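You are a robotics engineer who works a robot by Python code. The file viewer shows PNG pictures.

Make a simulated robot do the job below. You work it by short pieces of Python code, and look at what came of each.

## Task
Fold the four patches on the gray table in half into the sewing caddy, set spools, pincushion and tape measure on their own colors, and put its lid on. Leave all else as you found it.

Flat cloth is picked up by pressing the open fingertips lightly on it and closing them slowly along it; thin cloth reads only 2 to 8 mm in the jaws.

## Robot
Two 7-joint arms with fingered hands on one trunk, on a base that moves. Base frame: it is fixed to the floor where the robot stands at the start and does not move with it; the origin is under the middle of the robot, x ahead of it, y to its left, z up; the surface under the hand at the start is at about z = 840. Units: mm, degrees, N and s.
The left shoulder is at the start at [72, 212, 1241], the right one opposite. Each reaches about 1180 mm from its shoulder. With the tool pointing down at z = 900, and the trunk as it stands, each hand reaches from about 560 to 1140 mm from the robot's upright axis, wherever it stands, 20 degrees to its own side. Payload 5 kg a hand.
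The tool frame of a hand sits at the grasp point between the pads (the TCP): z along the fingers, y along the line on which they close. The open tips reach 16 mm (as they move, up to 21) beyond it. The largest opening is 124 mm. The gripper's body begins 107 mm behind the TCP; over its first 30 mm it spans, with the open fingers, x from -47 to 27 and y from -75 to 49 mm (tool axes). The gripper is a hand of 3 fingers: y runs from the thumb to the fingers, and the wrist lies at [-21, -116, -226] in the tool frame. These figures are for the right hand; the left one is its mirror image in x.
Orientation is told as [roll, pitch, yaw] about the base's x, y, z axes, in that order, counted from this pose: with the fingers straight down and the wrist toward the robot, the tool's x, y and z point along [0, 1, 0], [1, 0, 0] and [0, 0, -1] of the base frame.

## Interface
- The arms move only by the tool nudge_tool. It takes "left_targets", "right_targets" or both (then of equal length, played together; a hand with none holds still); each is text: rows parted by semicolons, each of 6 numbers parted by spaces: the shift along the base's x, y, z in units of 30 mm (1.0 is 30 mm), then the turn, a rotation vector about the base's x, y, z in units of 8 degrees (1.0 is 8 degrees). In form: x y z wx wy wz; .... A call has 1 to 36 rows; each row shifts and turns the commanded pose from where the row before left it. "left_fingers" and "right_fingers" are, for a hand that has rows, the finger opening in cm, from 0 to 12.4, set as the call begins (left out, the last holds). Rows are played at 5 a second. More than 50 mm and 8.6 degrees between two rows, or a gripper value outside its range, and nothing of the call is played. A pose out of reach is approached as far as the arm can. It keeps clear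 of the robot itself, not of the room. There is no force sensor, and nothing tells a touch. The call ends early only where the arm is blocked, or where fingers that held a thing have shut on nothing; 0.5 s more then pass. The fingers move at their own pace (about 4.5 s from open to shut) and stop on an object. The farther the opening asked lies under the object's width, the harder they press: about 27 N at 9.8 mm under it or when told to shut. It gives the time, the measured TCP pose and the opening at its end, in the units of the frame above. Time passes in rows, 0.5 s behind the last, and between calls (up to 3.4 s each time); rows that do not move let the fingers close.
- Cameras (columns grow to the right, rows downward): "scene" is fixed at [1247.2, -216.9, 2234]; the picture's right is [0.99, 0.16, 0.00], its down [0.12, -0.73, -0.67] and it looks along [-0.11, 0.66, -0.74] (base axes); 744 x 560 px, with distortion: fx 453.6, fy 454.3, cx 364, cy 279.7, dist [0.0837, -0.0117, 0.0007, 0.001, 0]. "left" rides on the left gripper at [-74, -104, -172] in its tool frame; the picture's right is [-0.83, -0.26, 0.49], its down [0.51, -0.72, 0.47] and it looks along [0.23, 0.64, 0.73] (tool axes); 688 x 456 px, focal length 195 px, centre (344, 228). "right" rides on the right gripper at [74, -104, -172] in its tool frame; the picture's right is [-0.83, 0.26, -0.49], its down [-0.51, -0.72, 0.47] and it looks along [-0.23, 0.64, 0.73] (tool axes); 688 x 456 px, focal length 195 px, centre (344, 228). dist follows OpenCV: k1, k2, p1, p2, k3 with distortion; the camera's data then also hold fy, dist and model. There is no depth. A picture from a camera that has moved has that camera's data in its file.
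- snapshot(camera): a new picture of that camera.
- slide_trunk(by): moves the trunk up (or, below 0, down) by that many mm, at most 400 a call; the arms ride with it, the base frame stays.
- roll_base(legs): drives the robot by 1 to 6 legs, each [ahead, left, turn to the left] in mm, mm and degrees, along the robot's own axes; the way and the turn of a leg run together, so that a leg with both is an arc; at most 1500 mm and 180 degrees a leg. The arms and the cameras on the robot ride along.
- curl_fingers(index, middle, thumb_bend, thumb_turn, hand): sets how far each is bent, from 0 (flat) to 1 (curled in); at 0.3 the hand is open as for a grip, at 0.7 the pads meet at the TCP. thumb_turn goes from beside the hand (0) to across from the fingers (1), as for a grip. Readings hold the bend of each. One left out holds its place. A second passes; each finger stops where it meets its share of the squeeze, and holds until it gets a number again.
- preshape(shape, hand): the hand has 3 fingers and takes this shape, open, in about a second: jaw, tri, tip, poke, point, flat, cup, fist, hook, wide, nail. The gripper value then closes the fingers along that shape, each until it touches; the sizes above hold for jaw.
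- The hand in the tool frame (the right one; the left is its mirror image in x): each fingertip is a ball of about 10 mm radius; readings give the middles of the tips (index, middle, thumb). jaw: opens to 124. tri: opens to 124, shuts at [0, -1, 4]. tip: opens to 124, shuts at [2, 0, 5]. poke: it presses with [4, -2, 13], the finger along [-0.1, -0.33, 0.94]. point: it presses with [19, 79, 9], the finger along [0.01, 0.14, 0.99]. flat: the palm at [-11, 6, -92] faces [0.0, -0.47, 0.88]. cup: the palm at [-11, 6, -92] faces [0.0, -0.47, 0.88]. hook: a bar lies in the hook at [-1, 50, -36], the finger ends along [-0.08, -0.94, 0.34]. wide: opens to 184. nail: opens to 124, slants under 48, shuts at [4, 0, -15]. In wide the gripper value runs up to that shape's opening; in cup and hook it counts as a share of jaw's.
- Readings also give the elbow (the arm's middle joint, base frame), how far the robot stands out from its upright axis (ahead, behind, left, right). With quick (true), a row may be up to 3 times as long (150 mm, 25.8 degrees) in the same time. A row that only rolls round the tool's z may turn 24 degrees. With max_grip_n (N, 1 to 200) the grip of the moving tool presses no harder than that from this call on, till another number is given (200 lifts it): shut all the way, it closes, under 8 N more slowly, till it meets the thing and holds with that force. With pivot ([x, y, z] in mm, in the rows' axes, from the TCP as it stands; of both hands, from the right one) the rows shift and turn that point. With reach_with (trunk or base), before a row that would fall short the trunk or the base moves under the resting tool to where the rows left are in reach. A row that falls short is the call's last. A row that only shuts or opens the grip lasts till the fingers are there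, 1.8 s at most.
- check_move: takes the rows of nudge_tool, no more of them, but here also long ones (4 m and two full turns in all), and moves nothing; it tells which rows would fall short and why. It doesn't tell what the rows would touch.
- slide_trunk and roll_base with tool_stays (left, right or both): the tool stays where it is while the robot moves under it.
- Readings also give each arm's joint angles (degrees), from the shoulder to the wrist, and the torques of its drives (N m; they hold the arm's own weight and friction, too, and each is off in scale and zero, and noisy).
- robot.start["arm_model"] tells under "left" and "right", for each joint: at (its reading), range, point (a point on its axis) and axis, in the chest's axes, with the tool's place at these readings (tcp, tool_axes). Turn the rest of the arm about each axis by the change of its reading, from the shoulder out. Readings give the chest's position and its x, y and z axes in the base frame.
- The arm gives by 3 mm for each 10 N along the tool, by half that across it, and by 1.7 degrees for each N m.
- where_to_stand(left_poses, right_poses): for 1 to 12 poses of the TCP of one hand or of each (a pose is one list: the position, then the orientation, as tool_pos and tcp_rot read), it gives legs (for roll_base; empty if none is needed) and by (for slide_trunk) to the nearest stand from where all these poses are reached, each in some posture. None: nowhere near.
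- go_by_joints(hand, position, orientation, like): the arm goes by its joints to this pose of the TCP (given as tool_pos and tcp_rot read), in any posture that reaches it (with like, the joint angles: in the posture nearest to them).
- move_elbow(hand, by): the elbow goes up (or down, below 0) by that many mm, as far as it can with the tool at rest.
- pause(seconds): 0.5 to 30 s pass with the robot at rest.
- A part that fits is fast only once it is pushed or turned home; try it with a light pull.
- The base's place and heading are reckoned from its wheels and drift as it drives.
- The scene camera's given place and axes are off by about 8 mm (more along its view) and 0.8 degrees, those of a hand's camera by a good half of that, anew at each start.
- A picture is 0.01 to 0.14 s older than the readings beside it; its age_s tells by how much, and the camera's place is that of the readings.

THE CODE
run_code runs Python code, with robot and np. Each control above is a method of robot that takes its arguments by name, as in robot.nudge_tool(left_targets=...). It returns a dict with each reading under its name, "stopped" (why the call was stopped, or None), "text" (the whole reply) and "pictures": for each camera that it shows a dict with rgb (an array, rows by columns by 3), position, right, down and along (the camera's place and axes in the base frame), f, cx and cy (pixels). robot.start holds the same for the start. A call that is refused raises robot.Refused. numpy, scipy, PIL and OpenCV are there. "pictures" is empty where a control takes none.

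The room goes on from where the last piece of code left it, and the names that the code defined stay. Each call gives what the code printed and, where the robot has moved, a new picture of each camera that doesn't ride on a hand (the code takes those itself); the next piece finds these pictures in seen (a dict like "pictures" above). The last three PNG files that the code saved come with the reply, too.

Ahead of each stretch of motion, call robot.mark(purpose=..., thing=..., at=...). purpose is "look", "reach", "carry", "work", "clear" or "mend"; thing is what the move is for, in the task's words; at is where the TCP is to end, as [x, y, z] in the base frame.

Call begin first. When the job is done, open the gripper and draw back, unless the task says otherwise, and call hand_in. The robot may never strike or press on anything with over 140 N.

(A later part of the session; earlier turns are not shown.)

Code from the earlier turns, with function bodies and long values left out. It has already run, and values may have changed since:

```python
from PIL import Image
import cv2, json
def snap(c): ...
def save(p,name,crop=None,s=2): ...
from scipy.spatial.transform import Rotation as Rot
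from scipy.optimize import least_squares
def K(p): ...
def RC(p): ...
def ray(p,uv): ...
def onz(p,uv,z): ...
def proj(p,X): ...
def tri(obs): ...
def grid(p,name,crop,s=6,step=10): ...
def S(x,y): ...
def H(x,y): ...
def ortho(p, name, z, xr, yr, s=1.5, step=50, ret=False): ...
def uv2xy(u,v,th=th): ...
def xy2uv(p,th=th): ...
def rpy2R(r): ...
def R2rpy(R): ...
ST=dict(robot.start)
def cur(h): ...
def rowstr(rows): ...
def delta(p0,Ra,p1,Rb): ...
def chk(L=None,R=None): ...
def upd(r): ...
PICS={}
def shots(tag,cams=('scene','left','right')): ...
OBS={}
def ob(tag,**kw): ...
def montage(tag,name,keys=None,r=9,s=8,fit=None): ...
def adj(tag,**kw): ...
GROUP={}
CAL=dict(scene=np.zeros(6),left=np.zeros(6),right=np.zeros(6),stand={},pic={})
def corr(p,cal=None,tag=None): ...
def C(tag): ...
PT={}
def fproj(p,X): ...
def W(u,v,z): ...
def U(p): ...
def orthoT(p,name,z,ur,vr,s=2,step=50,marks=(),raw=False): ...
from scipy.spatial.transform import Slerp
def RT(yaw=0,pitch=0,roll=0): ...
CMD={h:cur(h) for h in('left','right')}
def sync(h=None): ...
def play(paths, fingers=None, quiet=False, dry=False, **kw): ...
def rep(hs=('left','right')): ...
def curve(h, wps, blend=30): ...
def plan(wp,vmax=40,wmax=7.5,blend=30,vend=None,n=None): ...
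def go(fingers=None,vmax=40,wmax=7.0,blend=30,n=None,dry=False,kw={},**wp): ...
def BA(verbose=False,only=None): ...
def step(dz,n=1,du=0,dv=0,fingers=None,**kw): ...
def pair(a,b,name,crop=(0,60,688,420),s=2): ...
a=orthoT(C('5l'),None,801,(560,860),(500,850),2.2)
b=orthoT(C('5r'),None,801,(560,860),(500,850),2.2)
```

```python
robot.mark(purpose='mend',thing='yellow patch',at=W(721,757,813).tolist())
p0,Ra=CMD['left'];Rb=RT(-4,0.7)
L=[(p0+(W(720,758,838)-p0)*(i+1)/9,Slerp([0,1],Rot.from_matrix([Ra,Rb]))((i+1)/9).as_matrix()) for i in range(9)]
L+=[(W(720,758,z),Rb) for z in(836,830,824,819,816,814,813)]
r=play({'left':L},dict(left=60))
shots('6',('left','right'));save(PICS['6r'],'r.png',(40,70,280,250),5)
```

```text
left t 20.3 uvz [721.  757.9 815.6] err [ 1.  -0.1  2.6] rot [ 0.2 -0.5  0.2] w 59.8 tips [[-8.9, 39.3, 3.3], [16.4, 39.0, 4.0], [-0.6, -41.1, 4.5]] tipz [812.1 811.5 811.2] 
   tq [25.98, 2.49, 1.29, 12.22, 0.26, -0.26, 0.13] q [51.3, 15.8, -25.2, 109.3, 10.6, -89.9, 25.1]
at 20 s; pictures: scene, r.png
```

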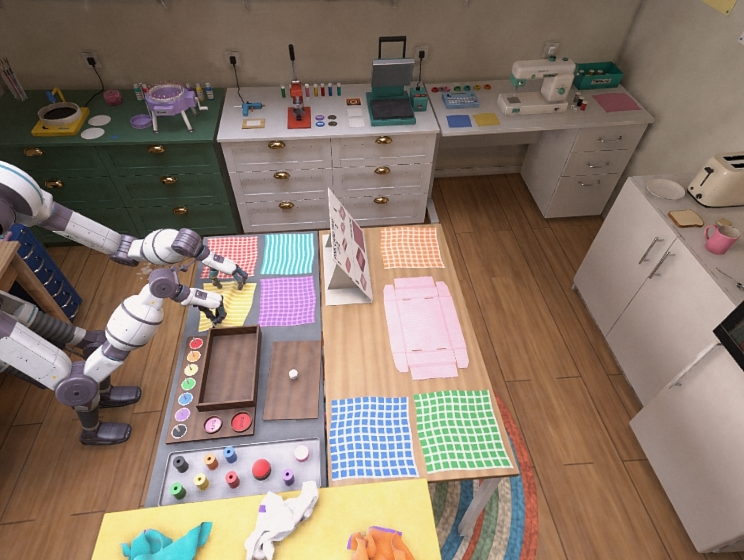

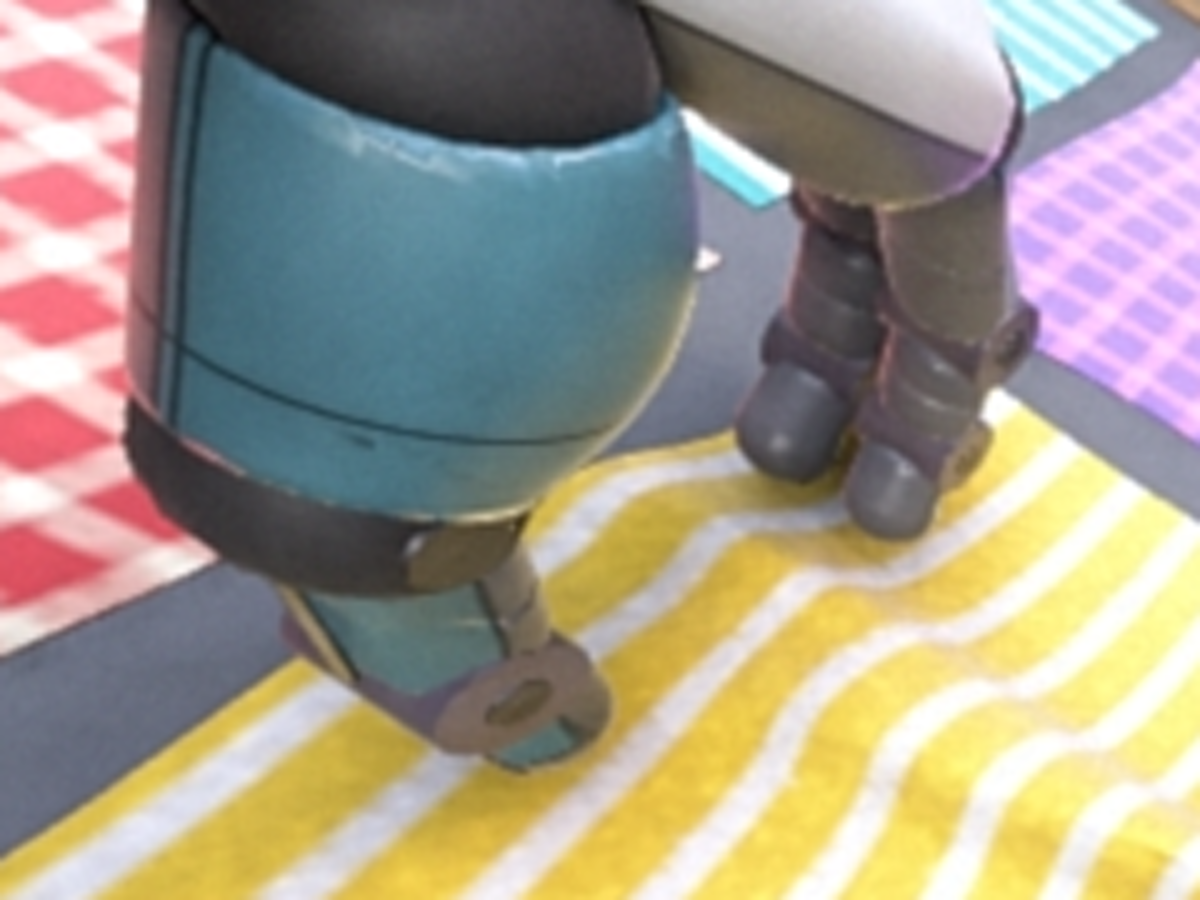

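```python
robot.mark(purpose='mend',thing='yellow patch',at=W(721,757,813).tolist())
p0,Ra=CMD['left']
r=play({'left':[(p0+[0,0,-1.5*(i+1)/12],Ra) for i in range(12)]},dict(left=0))
shots('7',('left','right'));save(PICS['7r'],'r.png',(40,70,280,250),5);save(PICS['7l'],'l.png')
```

```text
left t 26.1 uvz [720.4 756.1 816.4] err [ 0.4 -1.9  4.9] rot [-0.1 -0.4  0. ] w 2.4 tips [[-9.4, 7.4, 6.2], [15.3, 27.1, 2.3], [5.4, -3.1, 1.9]] tipz [810.2 813.9 814.5] 
   tq [24.63, 5.4, 2.92, 9.61, -0.95, -0.93, -0.23] q [51.3, 15.7, -25.0, 109.2, 10.9, -89.9, 25.1]
at 26 s; pictures: scene, r.png, l.png
```

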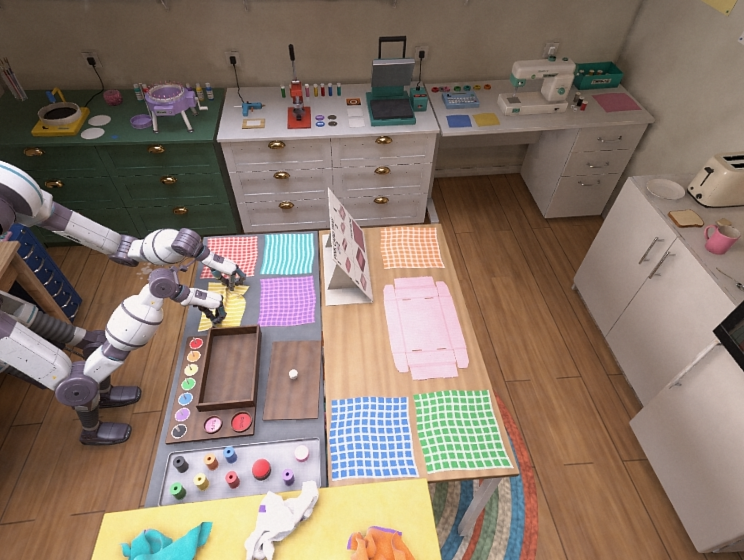

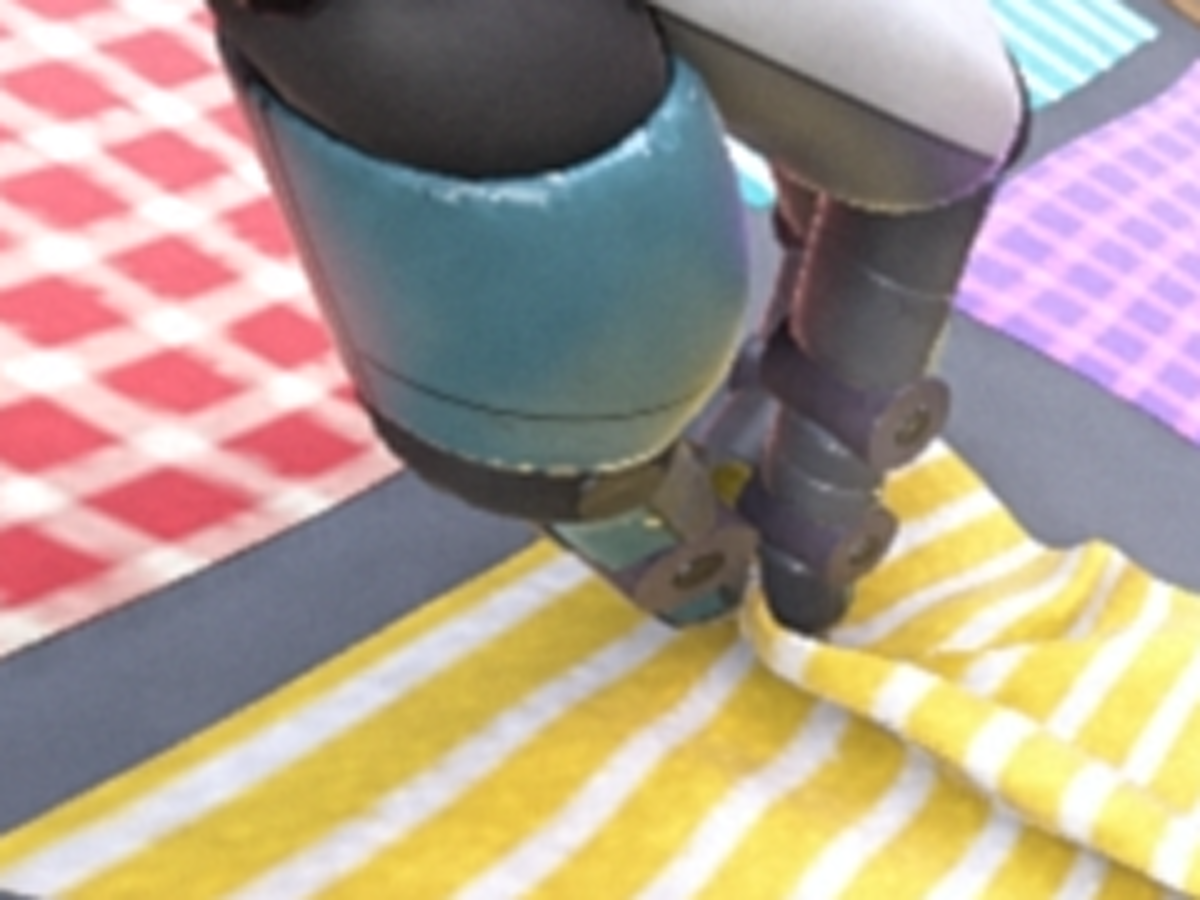

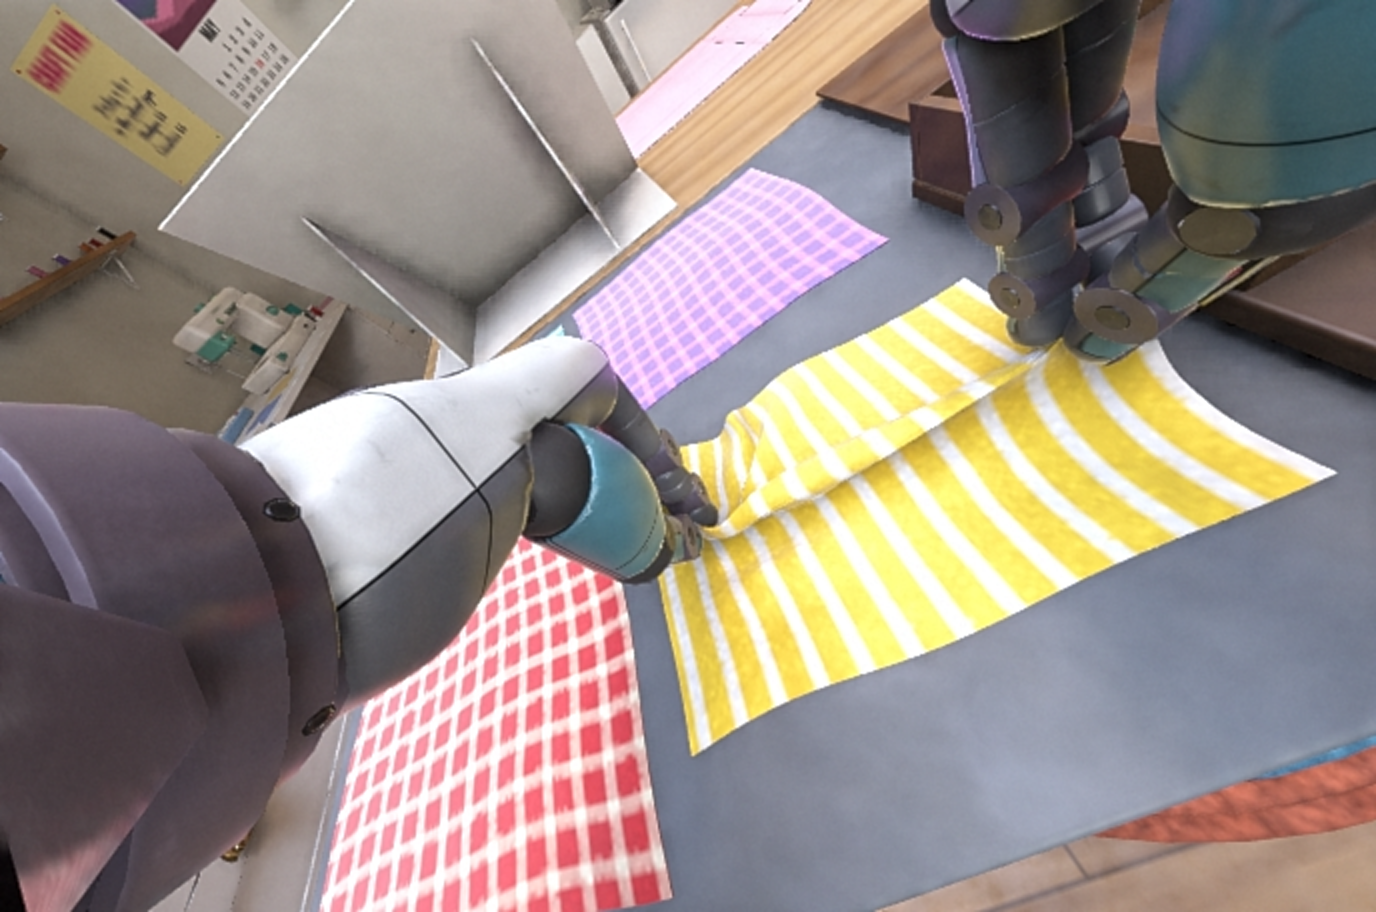

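```python
robot.mark(purpose='carry',thing='yellow patch',at=W(704,575,878).tolist())
r=go(left=[(W(720,757,845),RT(-4,0)),(W(718,755,874),RT(-3,0))],right=[(W(699,579,860),RT(-4,-1)),(W(704,575,878),RT(-3,0))],vmax=15)
shots('8');pair('8l','8r','l.png')
```

```text
left t 27.5 uvz [718.  755.4 873.7] err [ 0.   0.4 -0.3] rot [-0.1 -0.2  0.1] w 2.4 tips [[-9.4, 7.4, 6.2], [15.3, 27.1, 2.3], [5.8, -1.6, 2.0]] tipz [867.5 871.5 871.7] 
   tq [33.12, 1.28, 3.6, 14.41, -0.44, 0.57, 0.11] q [54.7, 14.8, -24.2, 112.7, 11.2, -96.7, 25.7]
right t 27.5 uvz [704.4 575.2 876.6] err [ 0.4  0.2 -1.4] rot [0.1 0.  0. ] w 0.0 tips [[9.1, 3.6, 4.3], [-15.2, -0.9, 3.1], [-0.8, -13.3, 5.0]] tipz [872.3 873.5 871.6] 
   tq [31.35, -0.16, 5.11, 11.0, -0.67, 0.98, -0.01] q [52.9, 11.8, -23.0, 114.9, 4.6, -100.7, 28.4]
at 28 s; pictures: scene, l.png
```

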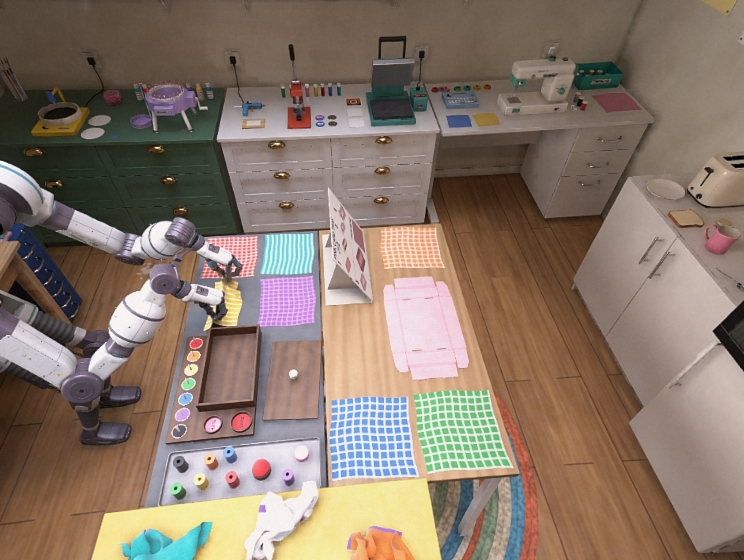

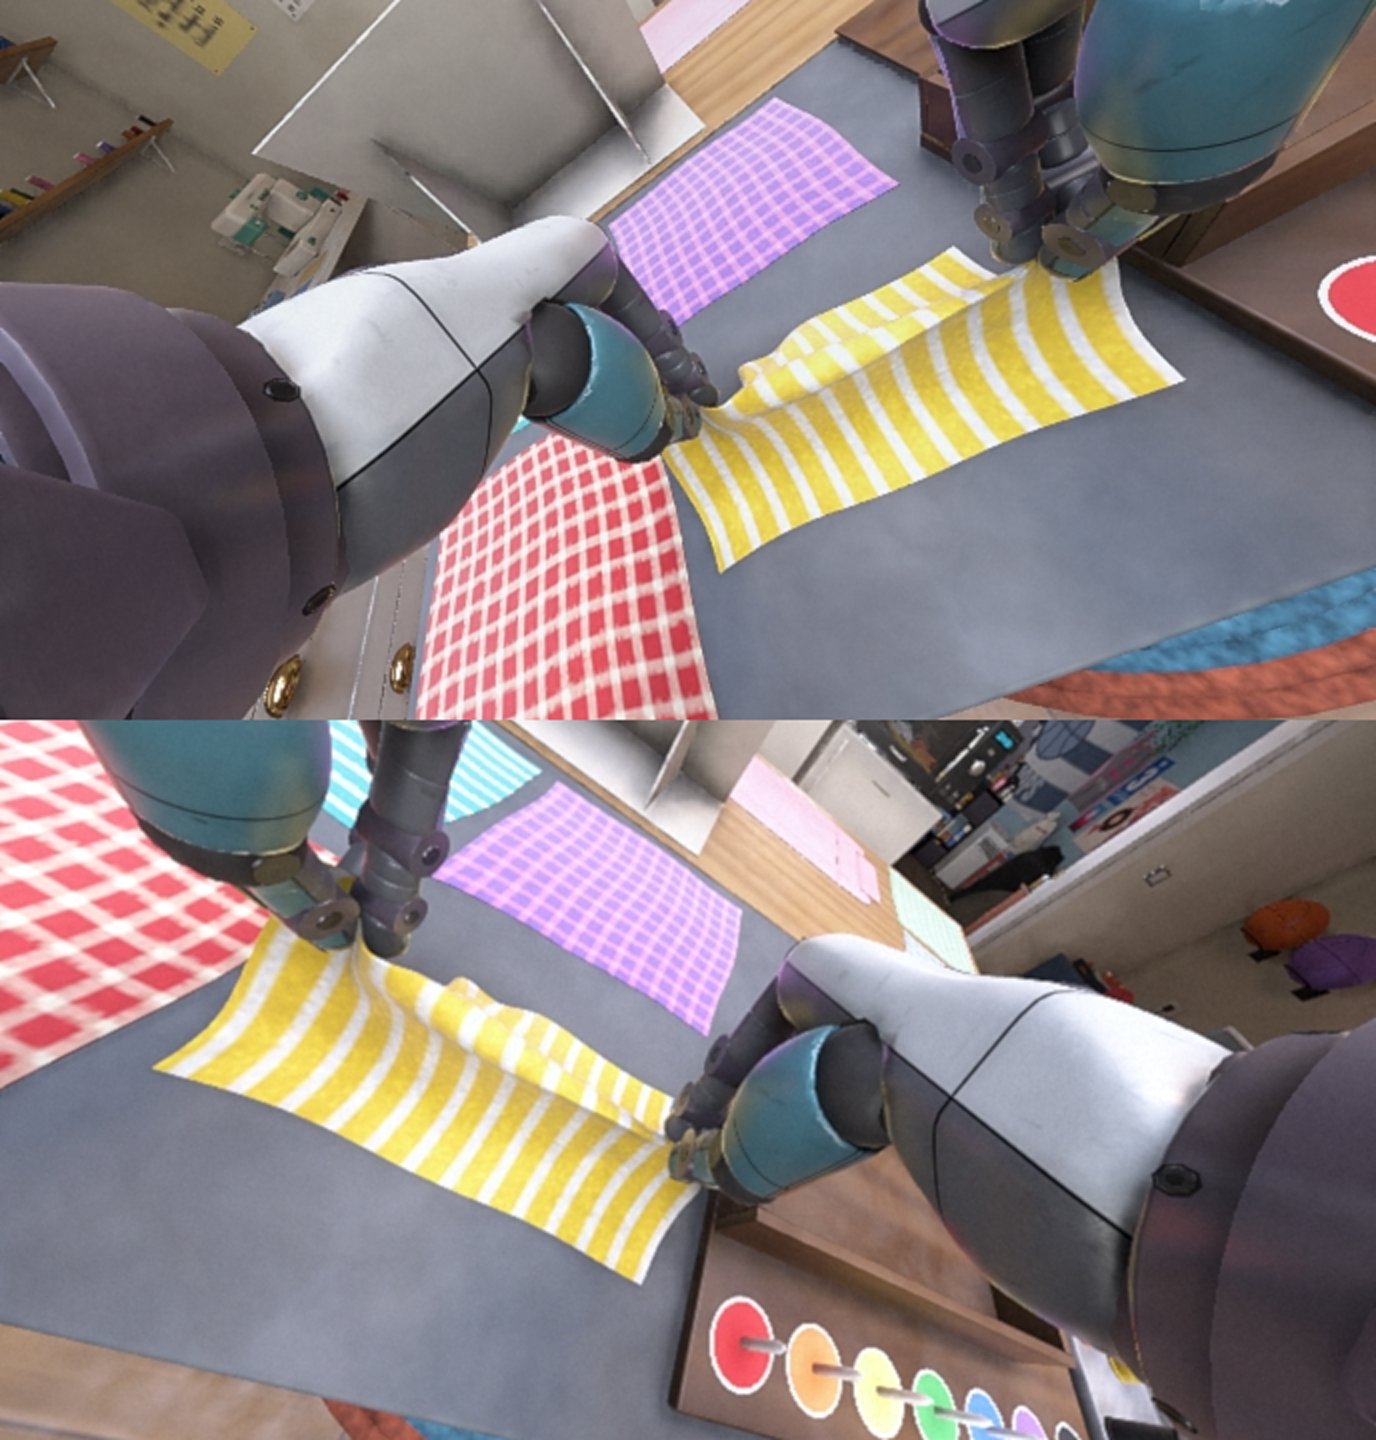

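```python
robot.mark(purpose='carry',thing='yellow patch',at=W(735,278,985).tolist())
r=go(left=[(W(722,745,982),RT(-1,0)),(W(735,460,982),RT(0,0))],right=[(W(718,564,986),RT(-1,0)),(W(735,278,986),RT(0,0))],vmax=30,blend=45)
shots('9');pair('9l','9r','l.png',crop=(0,40,688,440));save(PICS['9s'],'s.png',(130,290,330,450),5)
```

```text
left t 31.3 uvz [735.5 460.7 981.3] err [ 0.5  0.7 -0.7] rot [-0.   0.1  0. ] w 2.4 tips [[-9.4, 7.4, 6.2], [15.3, 27.1, 2.3], [5.8, -1.6, 2.0]] tipz [975.1 979.  979.3] 
   tq [44.19, -4.64, 11.2, 8.83, -1.14, 0.06, 0.21] q [94.7, 5.3, -67.5, 92.8, 30.7, -99.3, 69.2]
right t 31.3 uvz [736.  278.6 984.5] err [ 1.   0.6 -1.5] rot [-0.   0.2  0. ] w 0.0 tips [[9.1, 3.6, 4.3], [-15.2, -0.9, 3.1], [-0.8, -13.3, 5.0]] tipz [980.2 981.4 979.5] 
   tq [32.46, 15.99, 7.27, 8.88, -0.43, 1.23, -0.02] q [58.1, 31.9, 0.2, 108.8, 32.1, -100.2, 10.0]
at 32 s; pictures: scene, l.png, s.png
```

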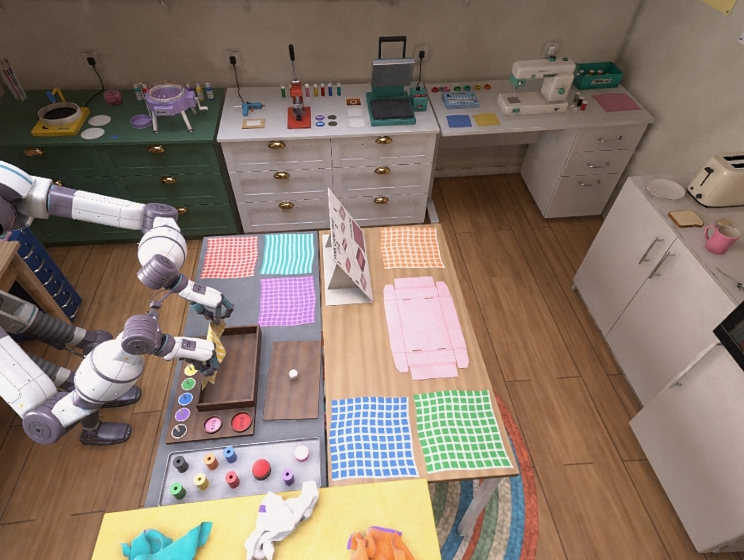

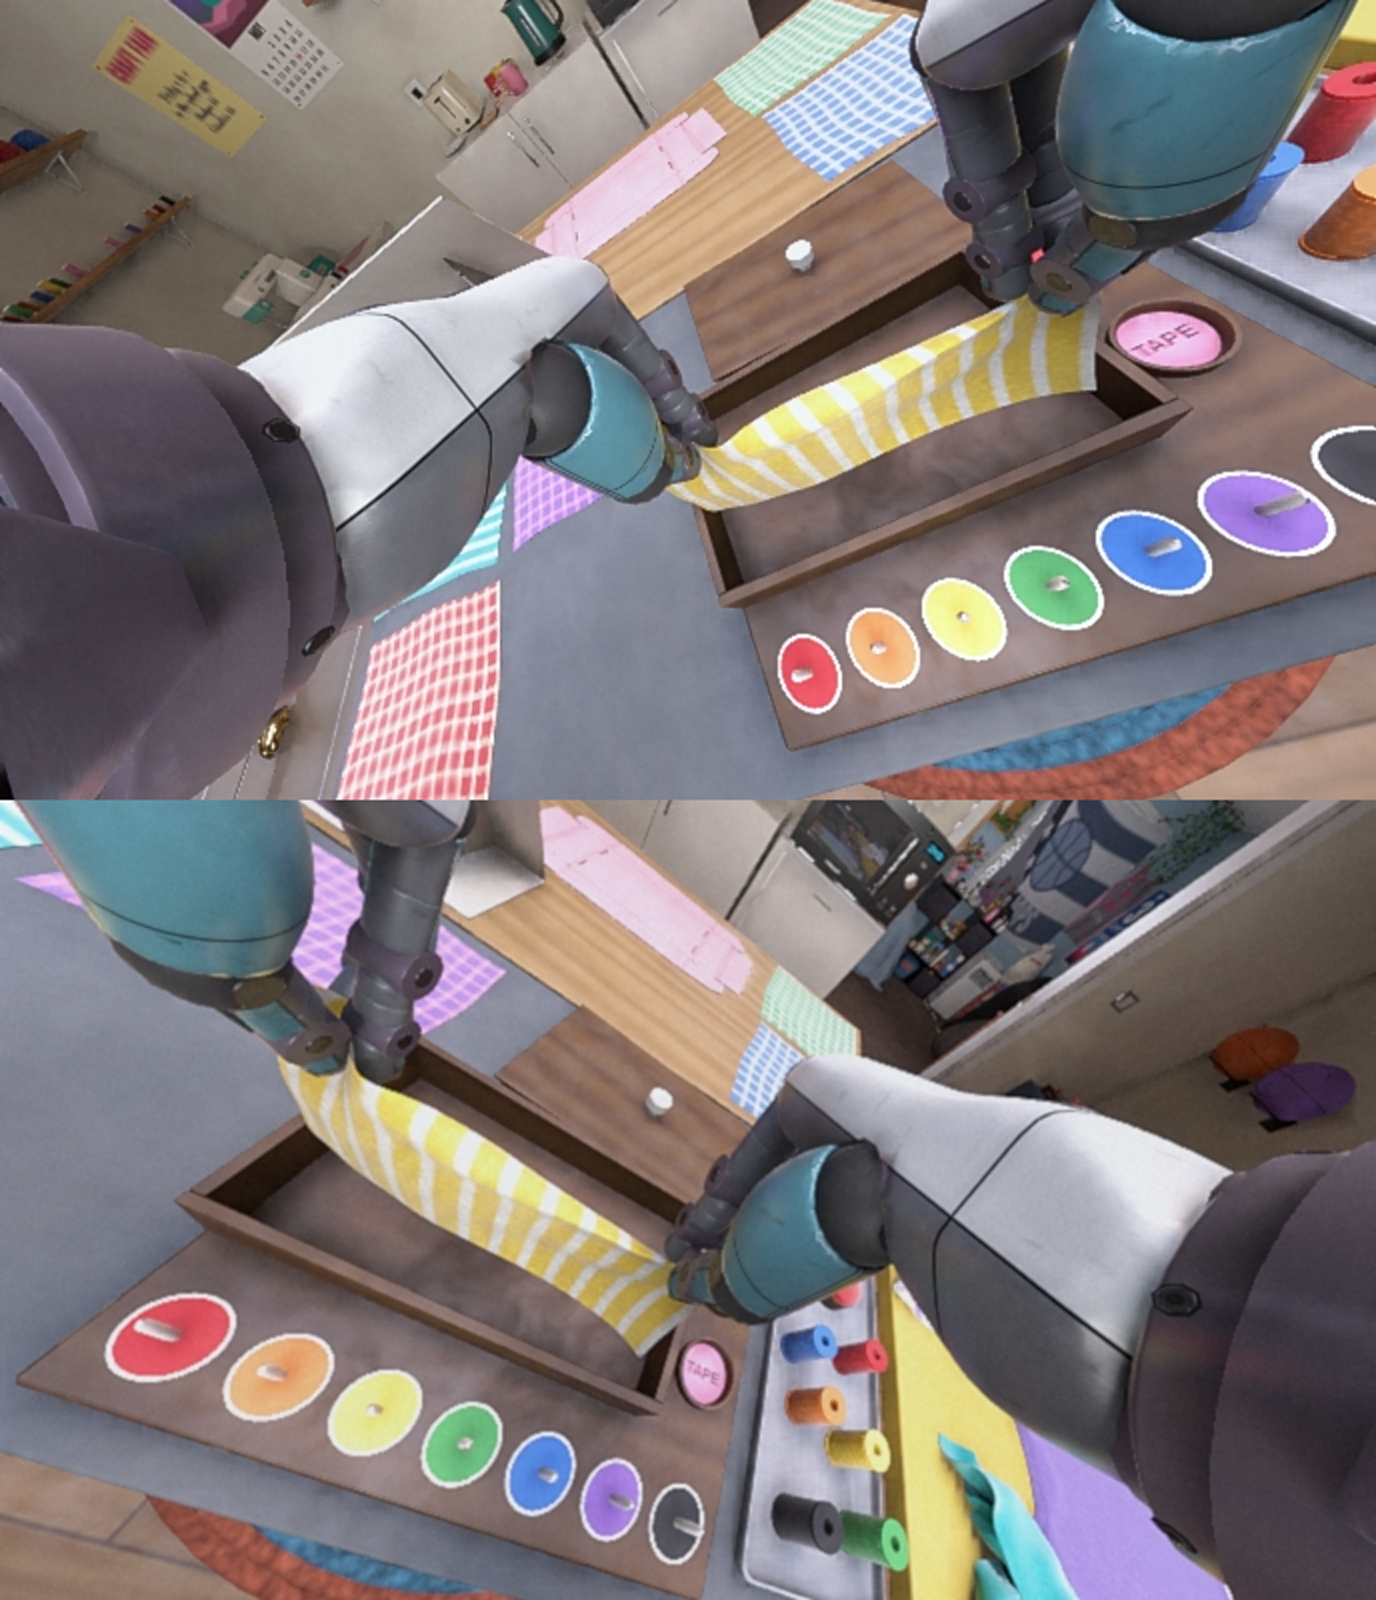

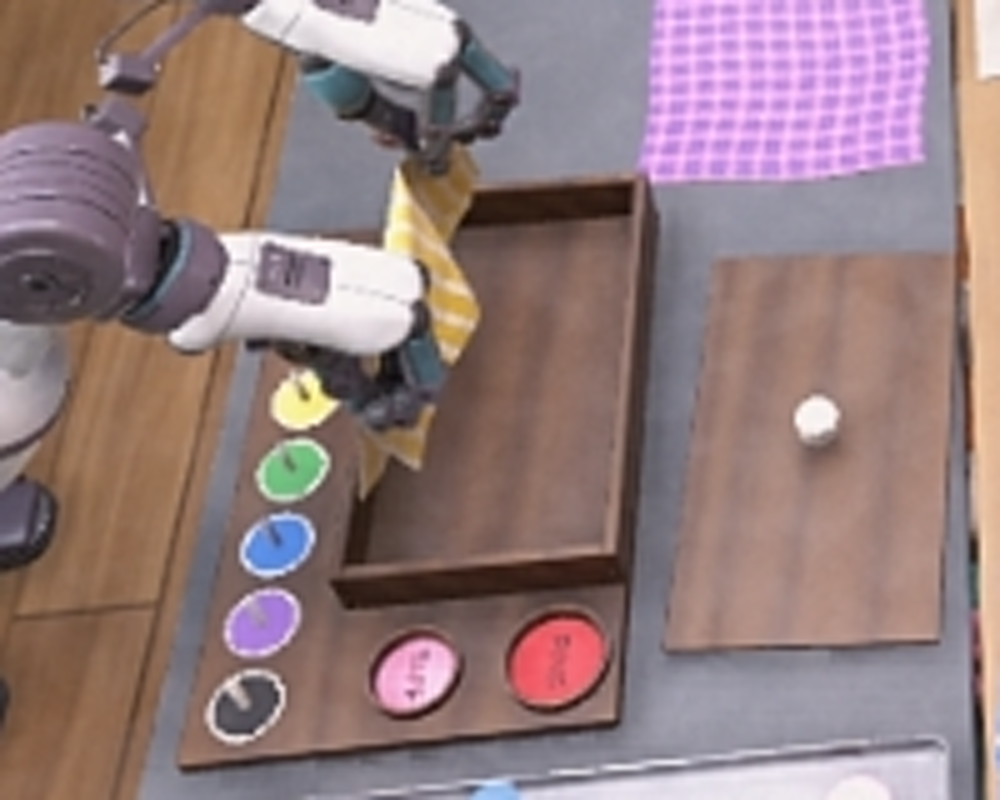

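```python
def L9(x,y): return H(x,y)+[0,40]
def R9(x,y): return H(x,y-800)+[0,40]
def fit_disc(tag,uv,z,r0=21.5):
    # centre of a white ring by radial search in a rectified view
    c=C(tag);X=onz(c,uv,z);g=np.asarray(PICS[tag]['rgb']).astype(np.float32).min(2)
    for it in range(3):
        a=np.linspace(0,2*np.pi,72,endpoint=False);rr=np.arange(r0-5,r0+5,0.25);Q=[]
        for t in a:
            pp=X+np.outer(rr,[np.cos(t),np.sin(t),0]);u=fproj(c,pp)
            if u.min()<1 or u[:,0].max()>g.shape[1]-2 or u[:,1].max()>g.shape[0]-2: continue
            v=cv2.remap(g,u[:,:1].astype(np.float32),u[:,1:].astype(np.float32),cv2.INTER_CUBIC)[:,0]
            i=np.argmax(v);lo=v[-4:].mean()
            if v[i]-lo<50: continue
            h=(v[i]+lo)/2;j=i+np.argmax(v[i:]<h);f=(v[j-1]-h)/(v[j-1]-v[j]+1e-6);Q.append(pp[j-1]+(pp[j]-pp[j-1])*f)
        Q=np.array(Q)
        s=least_squares(lambda x:np.linalg.norm(Q[:,:2]-x[:2],axis=1)-x[2],[X[0],X[1],r0],loss='cauchy',f_scale=0.4);X=np.r_[s.x[:2],z]
    return fproj(c,X[None])[0],s.x[2],len(Q),np.median(abs(s.fun))
COL=['black','purple','blue','green','yellow','orange','red']
def add_discs(tag,cols):
    for c in cols:
        try:
            u,rad,n,e=fit_disc(tag,proj(C(tag),PT[c+'disc'])[0],PT[c+'disc'][2]);print(tag,c,u,round(rad,1),n,round(e,2))
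            if n>35 and e<0.5: OBS[(tag,c+'disc')]=u
        except Exception as ex: print(tag,c,'fail',ex)
add_discs('9l',COL[1:]);add_discs('9r',COL);add_discs('0l',COL[:5]);add_discs('2r',COL[2:])
ob('9l',boxNL=L9(719,604),boxNR=L9(1194,409),lidFL=L9(684,294),lidFR=L9(891,161),lidNL=L9(712,381),baseNL=L9(789,750),redFR=L9(500,580),purNL=L9(514,550))
ob('9r',boxNL=R9(176,1199),boxNR=R9(659,1414),lidFL=R9(584,1004),lidNL=R9(496,1076),baseNL=R9(17,1380),purFR=R9(506,971),purNL=R9(16,880),cardR=R9(544,882),blacktop=R9(829,1529),greentop=R9(897,1545),yellowtop=R9(877,1451),orangetop=R9(832,1408),bluetop=R9(826,1341),redtop=R9(879,1358))
GROUP['baseNL']='board'
Image.fromarray(np.vstack([montage('9l',None),montage('9r',None)])).save('l.png')
```

```text
9l purple [630.5 295.3] 22.3 72 0.06
9l blue [574.8 315. ] 22.4 72 0.09
9l green [525.2 332.5] 22.5 72 0.08
9l yellow [480.5 348.3] 22.5 72 0.16
9l orange [440.3 362.5] 22.6 72 0.12
9l red [403.7 375.4] 22.6 72 0.11
9r black [338.2 400.5] 23.1 72 0.16
9r purple [305.8 388.5] 23.0 72 0.13
9r blue [270.4 375.3] 22.9 72 0.1
9r green [231.5 360.9] 22.9 72 0.14
9r yellow [188.3 344.8] 22.8 72 0.1
9r orange [140.4 327.1] 22.7 72 0.1
9r red [ 86.9 307.2] 22.7 72 0.11
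0l black [547.2 328.5] 22.7 72 0.13
0l purple [512.1 355.4] 22.7 72 0.14
0l blue [478.2 381.3] 22.7 72 0.09
0l green [445.1 406.5] 22.8 72 0.14
0l yellow [413.2 431. ] 22.8 57 0.09
2r blue [504.5 406.2] 23.4 65 0.34
2r green [479.5 397.3] 23.3 67 0.29
2r yellow [451.5 387.5] 23.1 68 0.2
2r orange [419.9 376.4] 23.0 69 0.19
2r red [383.9 363.9] 22.9 69 0.12
at 32 s; pictures: l.png
```

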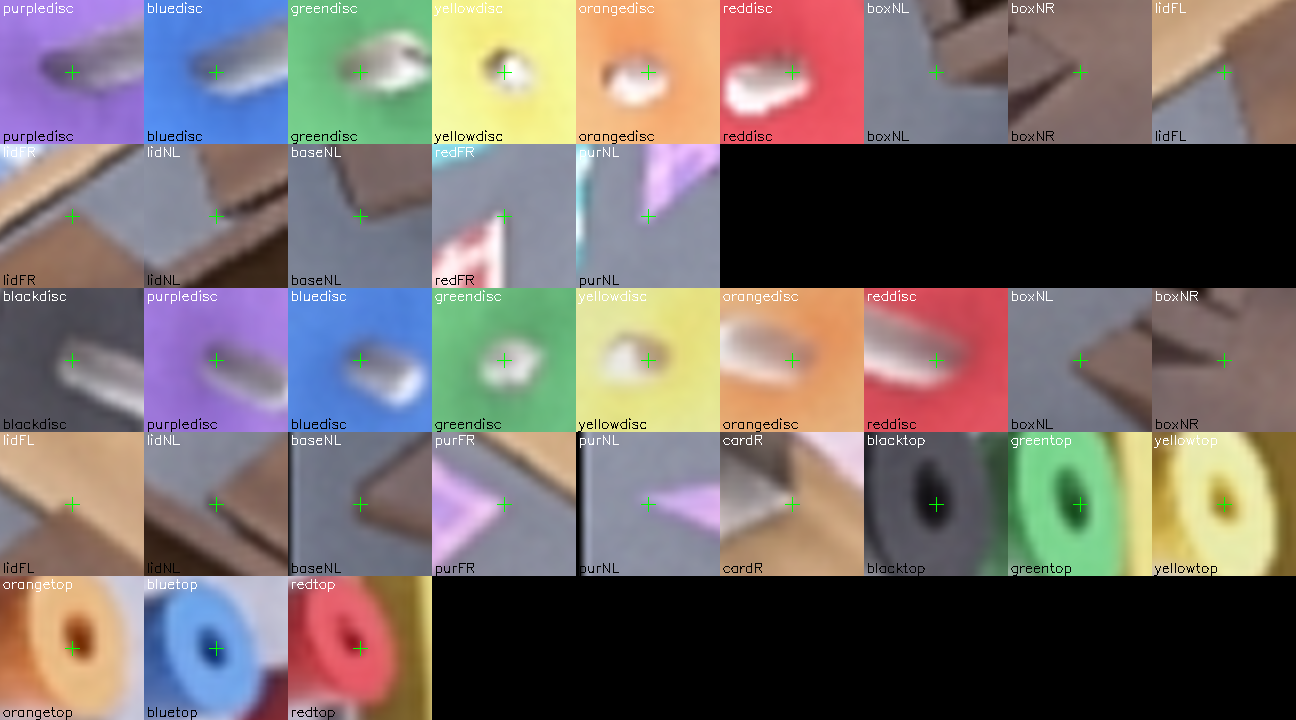

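```python
adj('9l',boxNL=(2,12),boxNR=(-2,-5),lidFL=(0,-8),lidFR=(-3,-5),lidNL=(0,0),baseNL=(-4,-3),redFR=(-1,-4),purNL=(-3,5))
adj('9r',boxNL=(-5,6),boxNR=(5,3),lidFL=(-5,2),baseNL=(-4,3),purFR=(2,2),purNL=(-5,0),blacktop=(-2,-8),greentop=(2,-5),yellowtop=(0,-3),orangetop=(7,-10),bluetop=(-3,0),redtop=(-10,-12))
BA(True)
for n,o in dict(nearR=[('9l',L9(1096,391)),('9r',R9(641,1357)),('9s',np.array([130+363/5,290+497/5])-.4)],nearL=[('9l',L9(712,512)),('9r',R9(306,1127))]).items():
    X,e=tri([(C(t),u) for t,u in o]);print(n,U(X),e)
for z in(865,875,885): print(U(onz(C('9s'),np.array([130+419/5,290+470/5])-.4,z)))
```

```text
cost 287.3870800897871 257
{'scene': array([-7.5 ,  2.71, -0.32,  0.59, -0.72, -0.41]), 'left': array([-4.  ,  1.08, -4.39,  0.52,  0.02,  0.24]), 'right': array([-1.83,  2.22,  7.29,  0.23,  0.21,  0.5 ]), 'stand': {0: array([-3.  , -4.88, -0.15])}}
{'board': 810.0, 'cloth': 800.2, 'disc': 814.9, 'lid': 807.5, 'rim': 856.8, 'sptop': 852.5, 'table': 796.4} [2.32 2.21 2.17 2.21 2.18 2.12 4.22]
0l rms 0.25 pose err uvz [-0.08  0.62  0.62] [-0.09 -0.   -0.1 ] []
0r rms 0.33 pose err uvz [-0.04 -0.74  0.01] [-0.09  0.19  0.07] []
1l rms 0.30 pose err uvz [-0.49  0.07  0.54] [-0.07  0.11  0.07] []
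1r rms 0.29 pose err uvz [ 0.36 -0.57 -1.75] [-0.01 -0.07  0.19] []
1s rms 0.38 pose err uvz  [0. 0. 0.] [('boxFR', [-1.8, 0.3]), ('boxNR', [-1.3, 0.6])]
2l rms 0.26 pose err uvz [0.73 1.22 1.41] [0.15 0.18 0.18] []
2r rms 0.19 pose err uvz [-0.81 -0.49 -1.98] [-0.07 -0.15  0.02] []
9l rms 0.54 pose err uvz [1.29 0.05 2.14] [-0.12 -0.15 -0.03] [('lidFL', [-0.0, -2.5])]
9r rms 6.30 pose err uvz [ 0.01  0.02 -0.77] [ 0.06  0.14 -0.15] [('cardR', [-36.8, 17.5])]
tips [[-0.6, 0.6], [0.9, -0.2], [-0.5, -0.5], [0.1, -0.8], [-0.3, -0.3], [-0.2, 1.2]]
baseNL [595.6 522.9 810. ]
basecornerFar [861.9 125.6 809.9]
basecornerNear [595.1 126.8 810. ]
blackdisc [630.9 159.7 814.9]
blacktop [660.   49.2 852.5]
bluedisc [631.1 269.6 814.9]
bluetop [801.6  61.4 852.4]
boxFL [861.  519.8 856.8]
boxFR [862.8 217.9 856.6]
boxNL [683.2 522.1 856.7]
boxNR [682.6 216.5 857. ]
cardL [1107.6 1050.8  802.8]
cardR [1110.2  632.8  801.6]
greendisc [631.2 324.4 814.8]
greentop [666.7 -25.6 852.6]
lidFL [1084.8  462.9  807.6]
lidFR [1068.4  160.1  807.6]
lidNL [909.6 475.  807.3]
lidNR [888.8 172.5 807.3]
orangedisc [631.3 434.1 814.9]
orangetop [747.7  47.  852.4]
purFL [1060.5  800.3  800.1]
purFR [1063.5  555.3  800.3]
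purNL [838.3 799.8 800.4]
purNR [842.6 554.5 800. ]
purpledisc [631.  214.7 815. ]
purpletop [977.9 -20.9 852.6]
redFL [ 812.7 1067.6  800.2]
redFR [813.2 822.8 800.3]
redNL [ 591.8 1071.1  800.2]
redNR [590.6 825.7 800.2]
reddisc [631.3 488.9 814.9]
redtop [817.  -11.6 852.5]
tabNL [ 570.5 1084.5  796.4]
tabNR [571.6 -53.5 796.4]
tealFL [1067.6 1063.4  800.3]
tealFR [1055.9  818.8  800.1]
tealNL [ 846.8 1076.   800.3]
tealNR [836.5 828.8 800.1]
yelFL [819.8 793.5 800.3]
yelNL [597.3 807.9 800.2]
yelNR [585.1 562.4 800.2]
yellowdisc [631.3 379.3 815. ]
yellowtop [728.6  -7.8 852.4]
nearR [704.2 256.1 887.5] [array([-0.7, -1. ]), array([-0.7, -0.2]), array([-0.4,  0.2])]
nearL [734.6 491.1 896.3] [array([-0.3, -0.6]), array([-0.6,  0.6])]
[731.1 285.7 865. ]
[734.2 279.9 875. ]
[737.2 274.1 885. ]
at 32 s; pictures: none, as the robot has not moved
```

```python
del OBS[('9r','cardR')];del OBS[('9l','lidFL')]
BA(only=['9l','9r'])
def tooln(tag,other,uv,xplane):
    q=PICS[other];o,v=ray(C(tag),uv);e=CAL['pic'].get(other,np.zeros(6))[:3]
    o=q['tR'].T@(o-q['tp']-e);v=q['tR'].T@v;return o+v*(xplane-o[0])/v[0]
for n,uv,x in(('PIP',L9(962,198),20),('PIPedge',L9(944,196),20),('DIP',L9(985,260),19),('palmtip',L9(912,40),20),('thumbIP',L9(1053,283),12),('thumbMCP',L9(1108,232),12),('thumbMCPback',L9(1243,212),0)):
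    print(n,tooln('9l','9r',uv,x))
for n,uv,x in(('PIP',H(928,237),20),('PIPedge',H(918,237),20),('DIP',H(950,298),19),('palmtip',H(935,120),20),('thumbIP',H(1153,393),12),('thumbMCP',H(1218,321),12)):
    print('open50',n,tooln('2l','2r',uv,x))
print(ST['left_bend'],ST['right_bend'])
```

```text
cost 66.66502923608424 253
{'scene': array([-7.97,  3.13,  0.18,  0.58, -0.73, -0.39]), 'left': array([-4.14,  0.99, -4.18,  0.56, -0.01,  0.25]), 'right': array([-1.85,  2.35,  7.22,  0.21,  0.22,  0.5 ]), 'stand': {0: array([-2.93, -4.81, -0.15])}}
{'board': 810.0, 'cloth': 800.2, 'disc': 814.9, 'lid': 807.5, 'rim': 856.8, 'sptop': 852.5, 'table': 796.3} [2.32 2.21 2.17 2.21 2.18 2.12 4.22]
9l rms 0.25 pose err uvz [ 1.62 -0.02  2.03] [-0.1  -0.06 -0.02] []
9r rms 0.26 pose err uvz [-0.32 -0.22 -0.68] [ 0.12  0.   -0.17] []
tips [[-0.6, 0.6], [0.9, -0.1], [-0.5, -0.6], [0.2, -0.9], [-0.4, -0.3], [-0.2, 1.2]]
PIP [ 20.   18.9 -39.2]
PIPedge [ 20.   29.8 -34.4]
DIP [ 19.    5.2 -12.8]
palmtip [ 20.   45.8 -92.7]
thumbIP [ 12.  -20.3 -14.1]
thumbMCP [ 12.  -31.8 -48.1]
thumbMCPback [  0.  -50.2 -57.4]
open50 PIP [ 20.   55.9 -40.1]
open50 PIPedge [ 20.   63.6 -36.8]
open50 DIP [ 19.   42.6 -10.8]
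open50 palmtip [ 20.   48.4 -90.4]
open50 thumbIP [ 12.  -46.  -19.5]
open50 thumbMCP [ 12.  -49.4 -54.7]
[0.66, 0.61, 0.7, 1.0] [0.7, 0.72, 0.7, 1.0]
at 32 s; pictures: none, as the robot has not moved
```

```python
robot.mark(purpose='work',thing='yellow patch',at=W(725,277,903).tolist())
def both(path,vl=459,vr=276,dzl=-2,dzr=1,dul=-1,pitch=0):
    return dict(left=[(W(p[0]+dul,vl,p[1]+dzl),RT(0,p[2] if len(p)>2 else pitch)) for p in path],right=[(W(p[0],vr,p[1]+dzr),RT(0,p[2] if len(p)>2 else pitch)) for p in path])
r=go(**both([(700,955),(700,928),(730,900)]),vmax=15,blend=15,fingers=dict(left=0,right=0))
shots('10');pair('10l','10r','l.png',crop=(0,40,688,440));save(PICS['10s'],'s.png',(130,290,330,450),5)
```

```text
left t 34.4 uvz [729.2 459.4 897. ] err [ 0.2  0.4 -1. ] rot [-0.1  0.1 -0.1] w 2.4 tips [[-9.4, 7.4, 6.2], [15.3, 27.1, 2.3], [5.8, -1.6, 2.0]] tipz [890.8 894.6 895. ] 
   tq [42.51, -6.07, 11.35, 9.83, -1.22, -0.09, 0.1] q [89.2, 6.3, -71.1, 91.9, 26.0, -94.1, 70.9]
right t 34.4 uvz [730.3 276.7 899.1] err [ 0.3  0.7 -1.9] rot [-0.   0.2  0. ] w 0.0 tips [[9.1, 3.6, 4.3], [-15.2, -0.9, 3.1], [-0.8, -13.3, 5.0]] tipz [894.8 896.  894.1] 
   tq [30.06, 15.95, 8.19, 9.42, -0.47, 1.2, -0.09] q [49.8, 30.8, 0.7, 107.8, 29.9, -91.7, 8.7]
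at 35 s; pictures: scene, l.png, s.png
```

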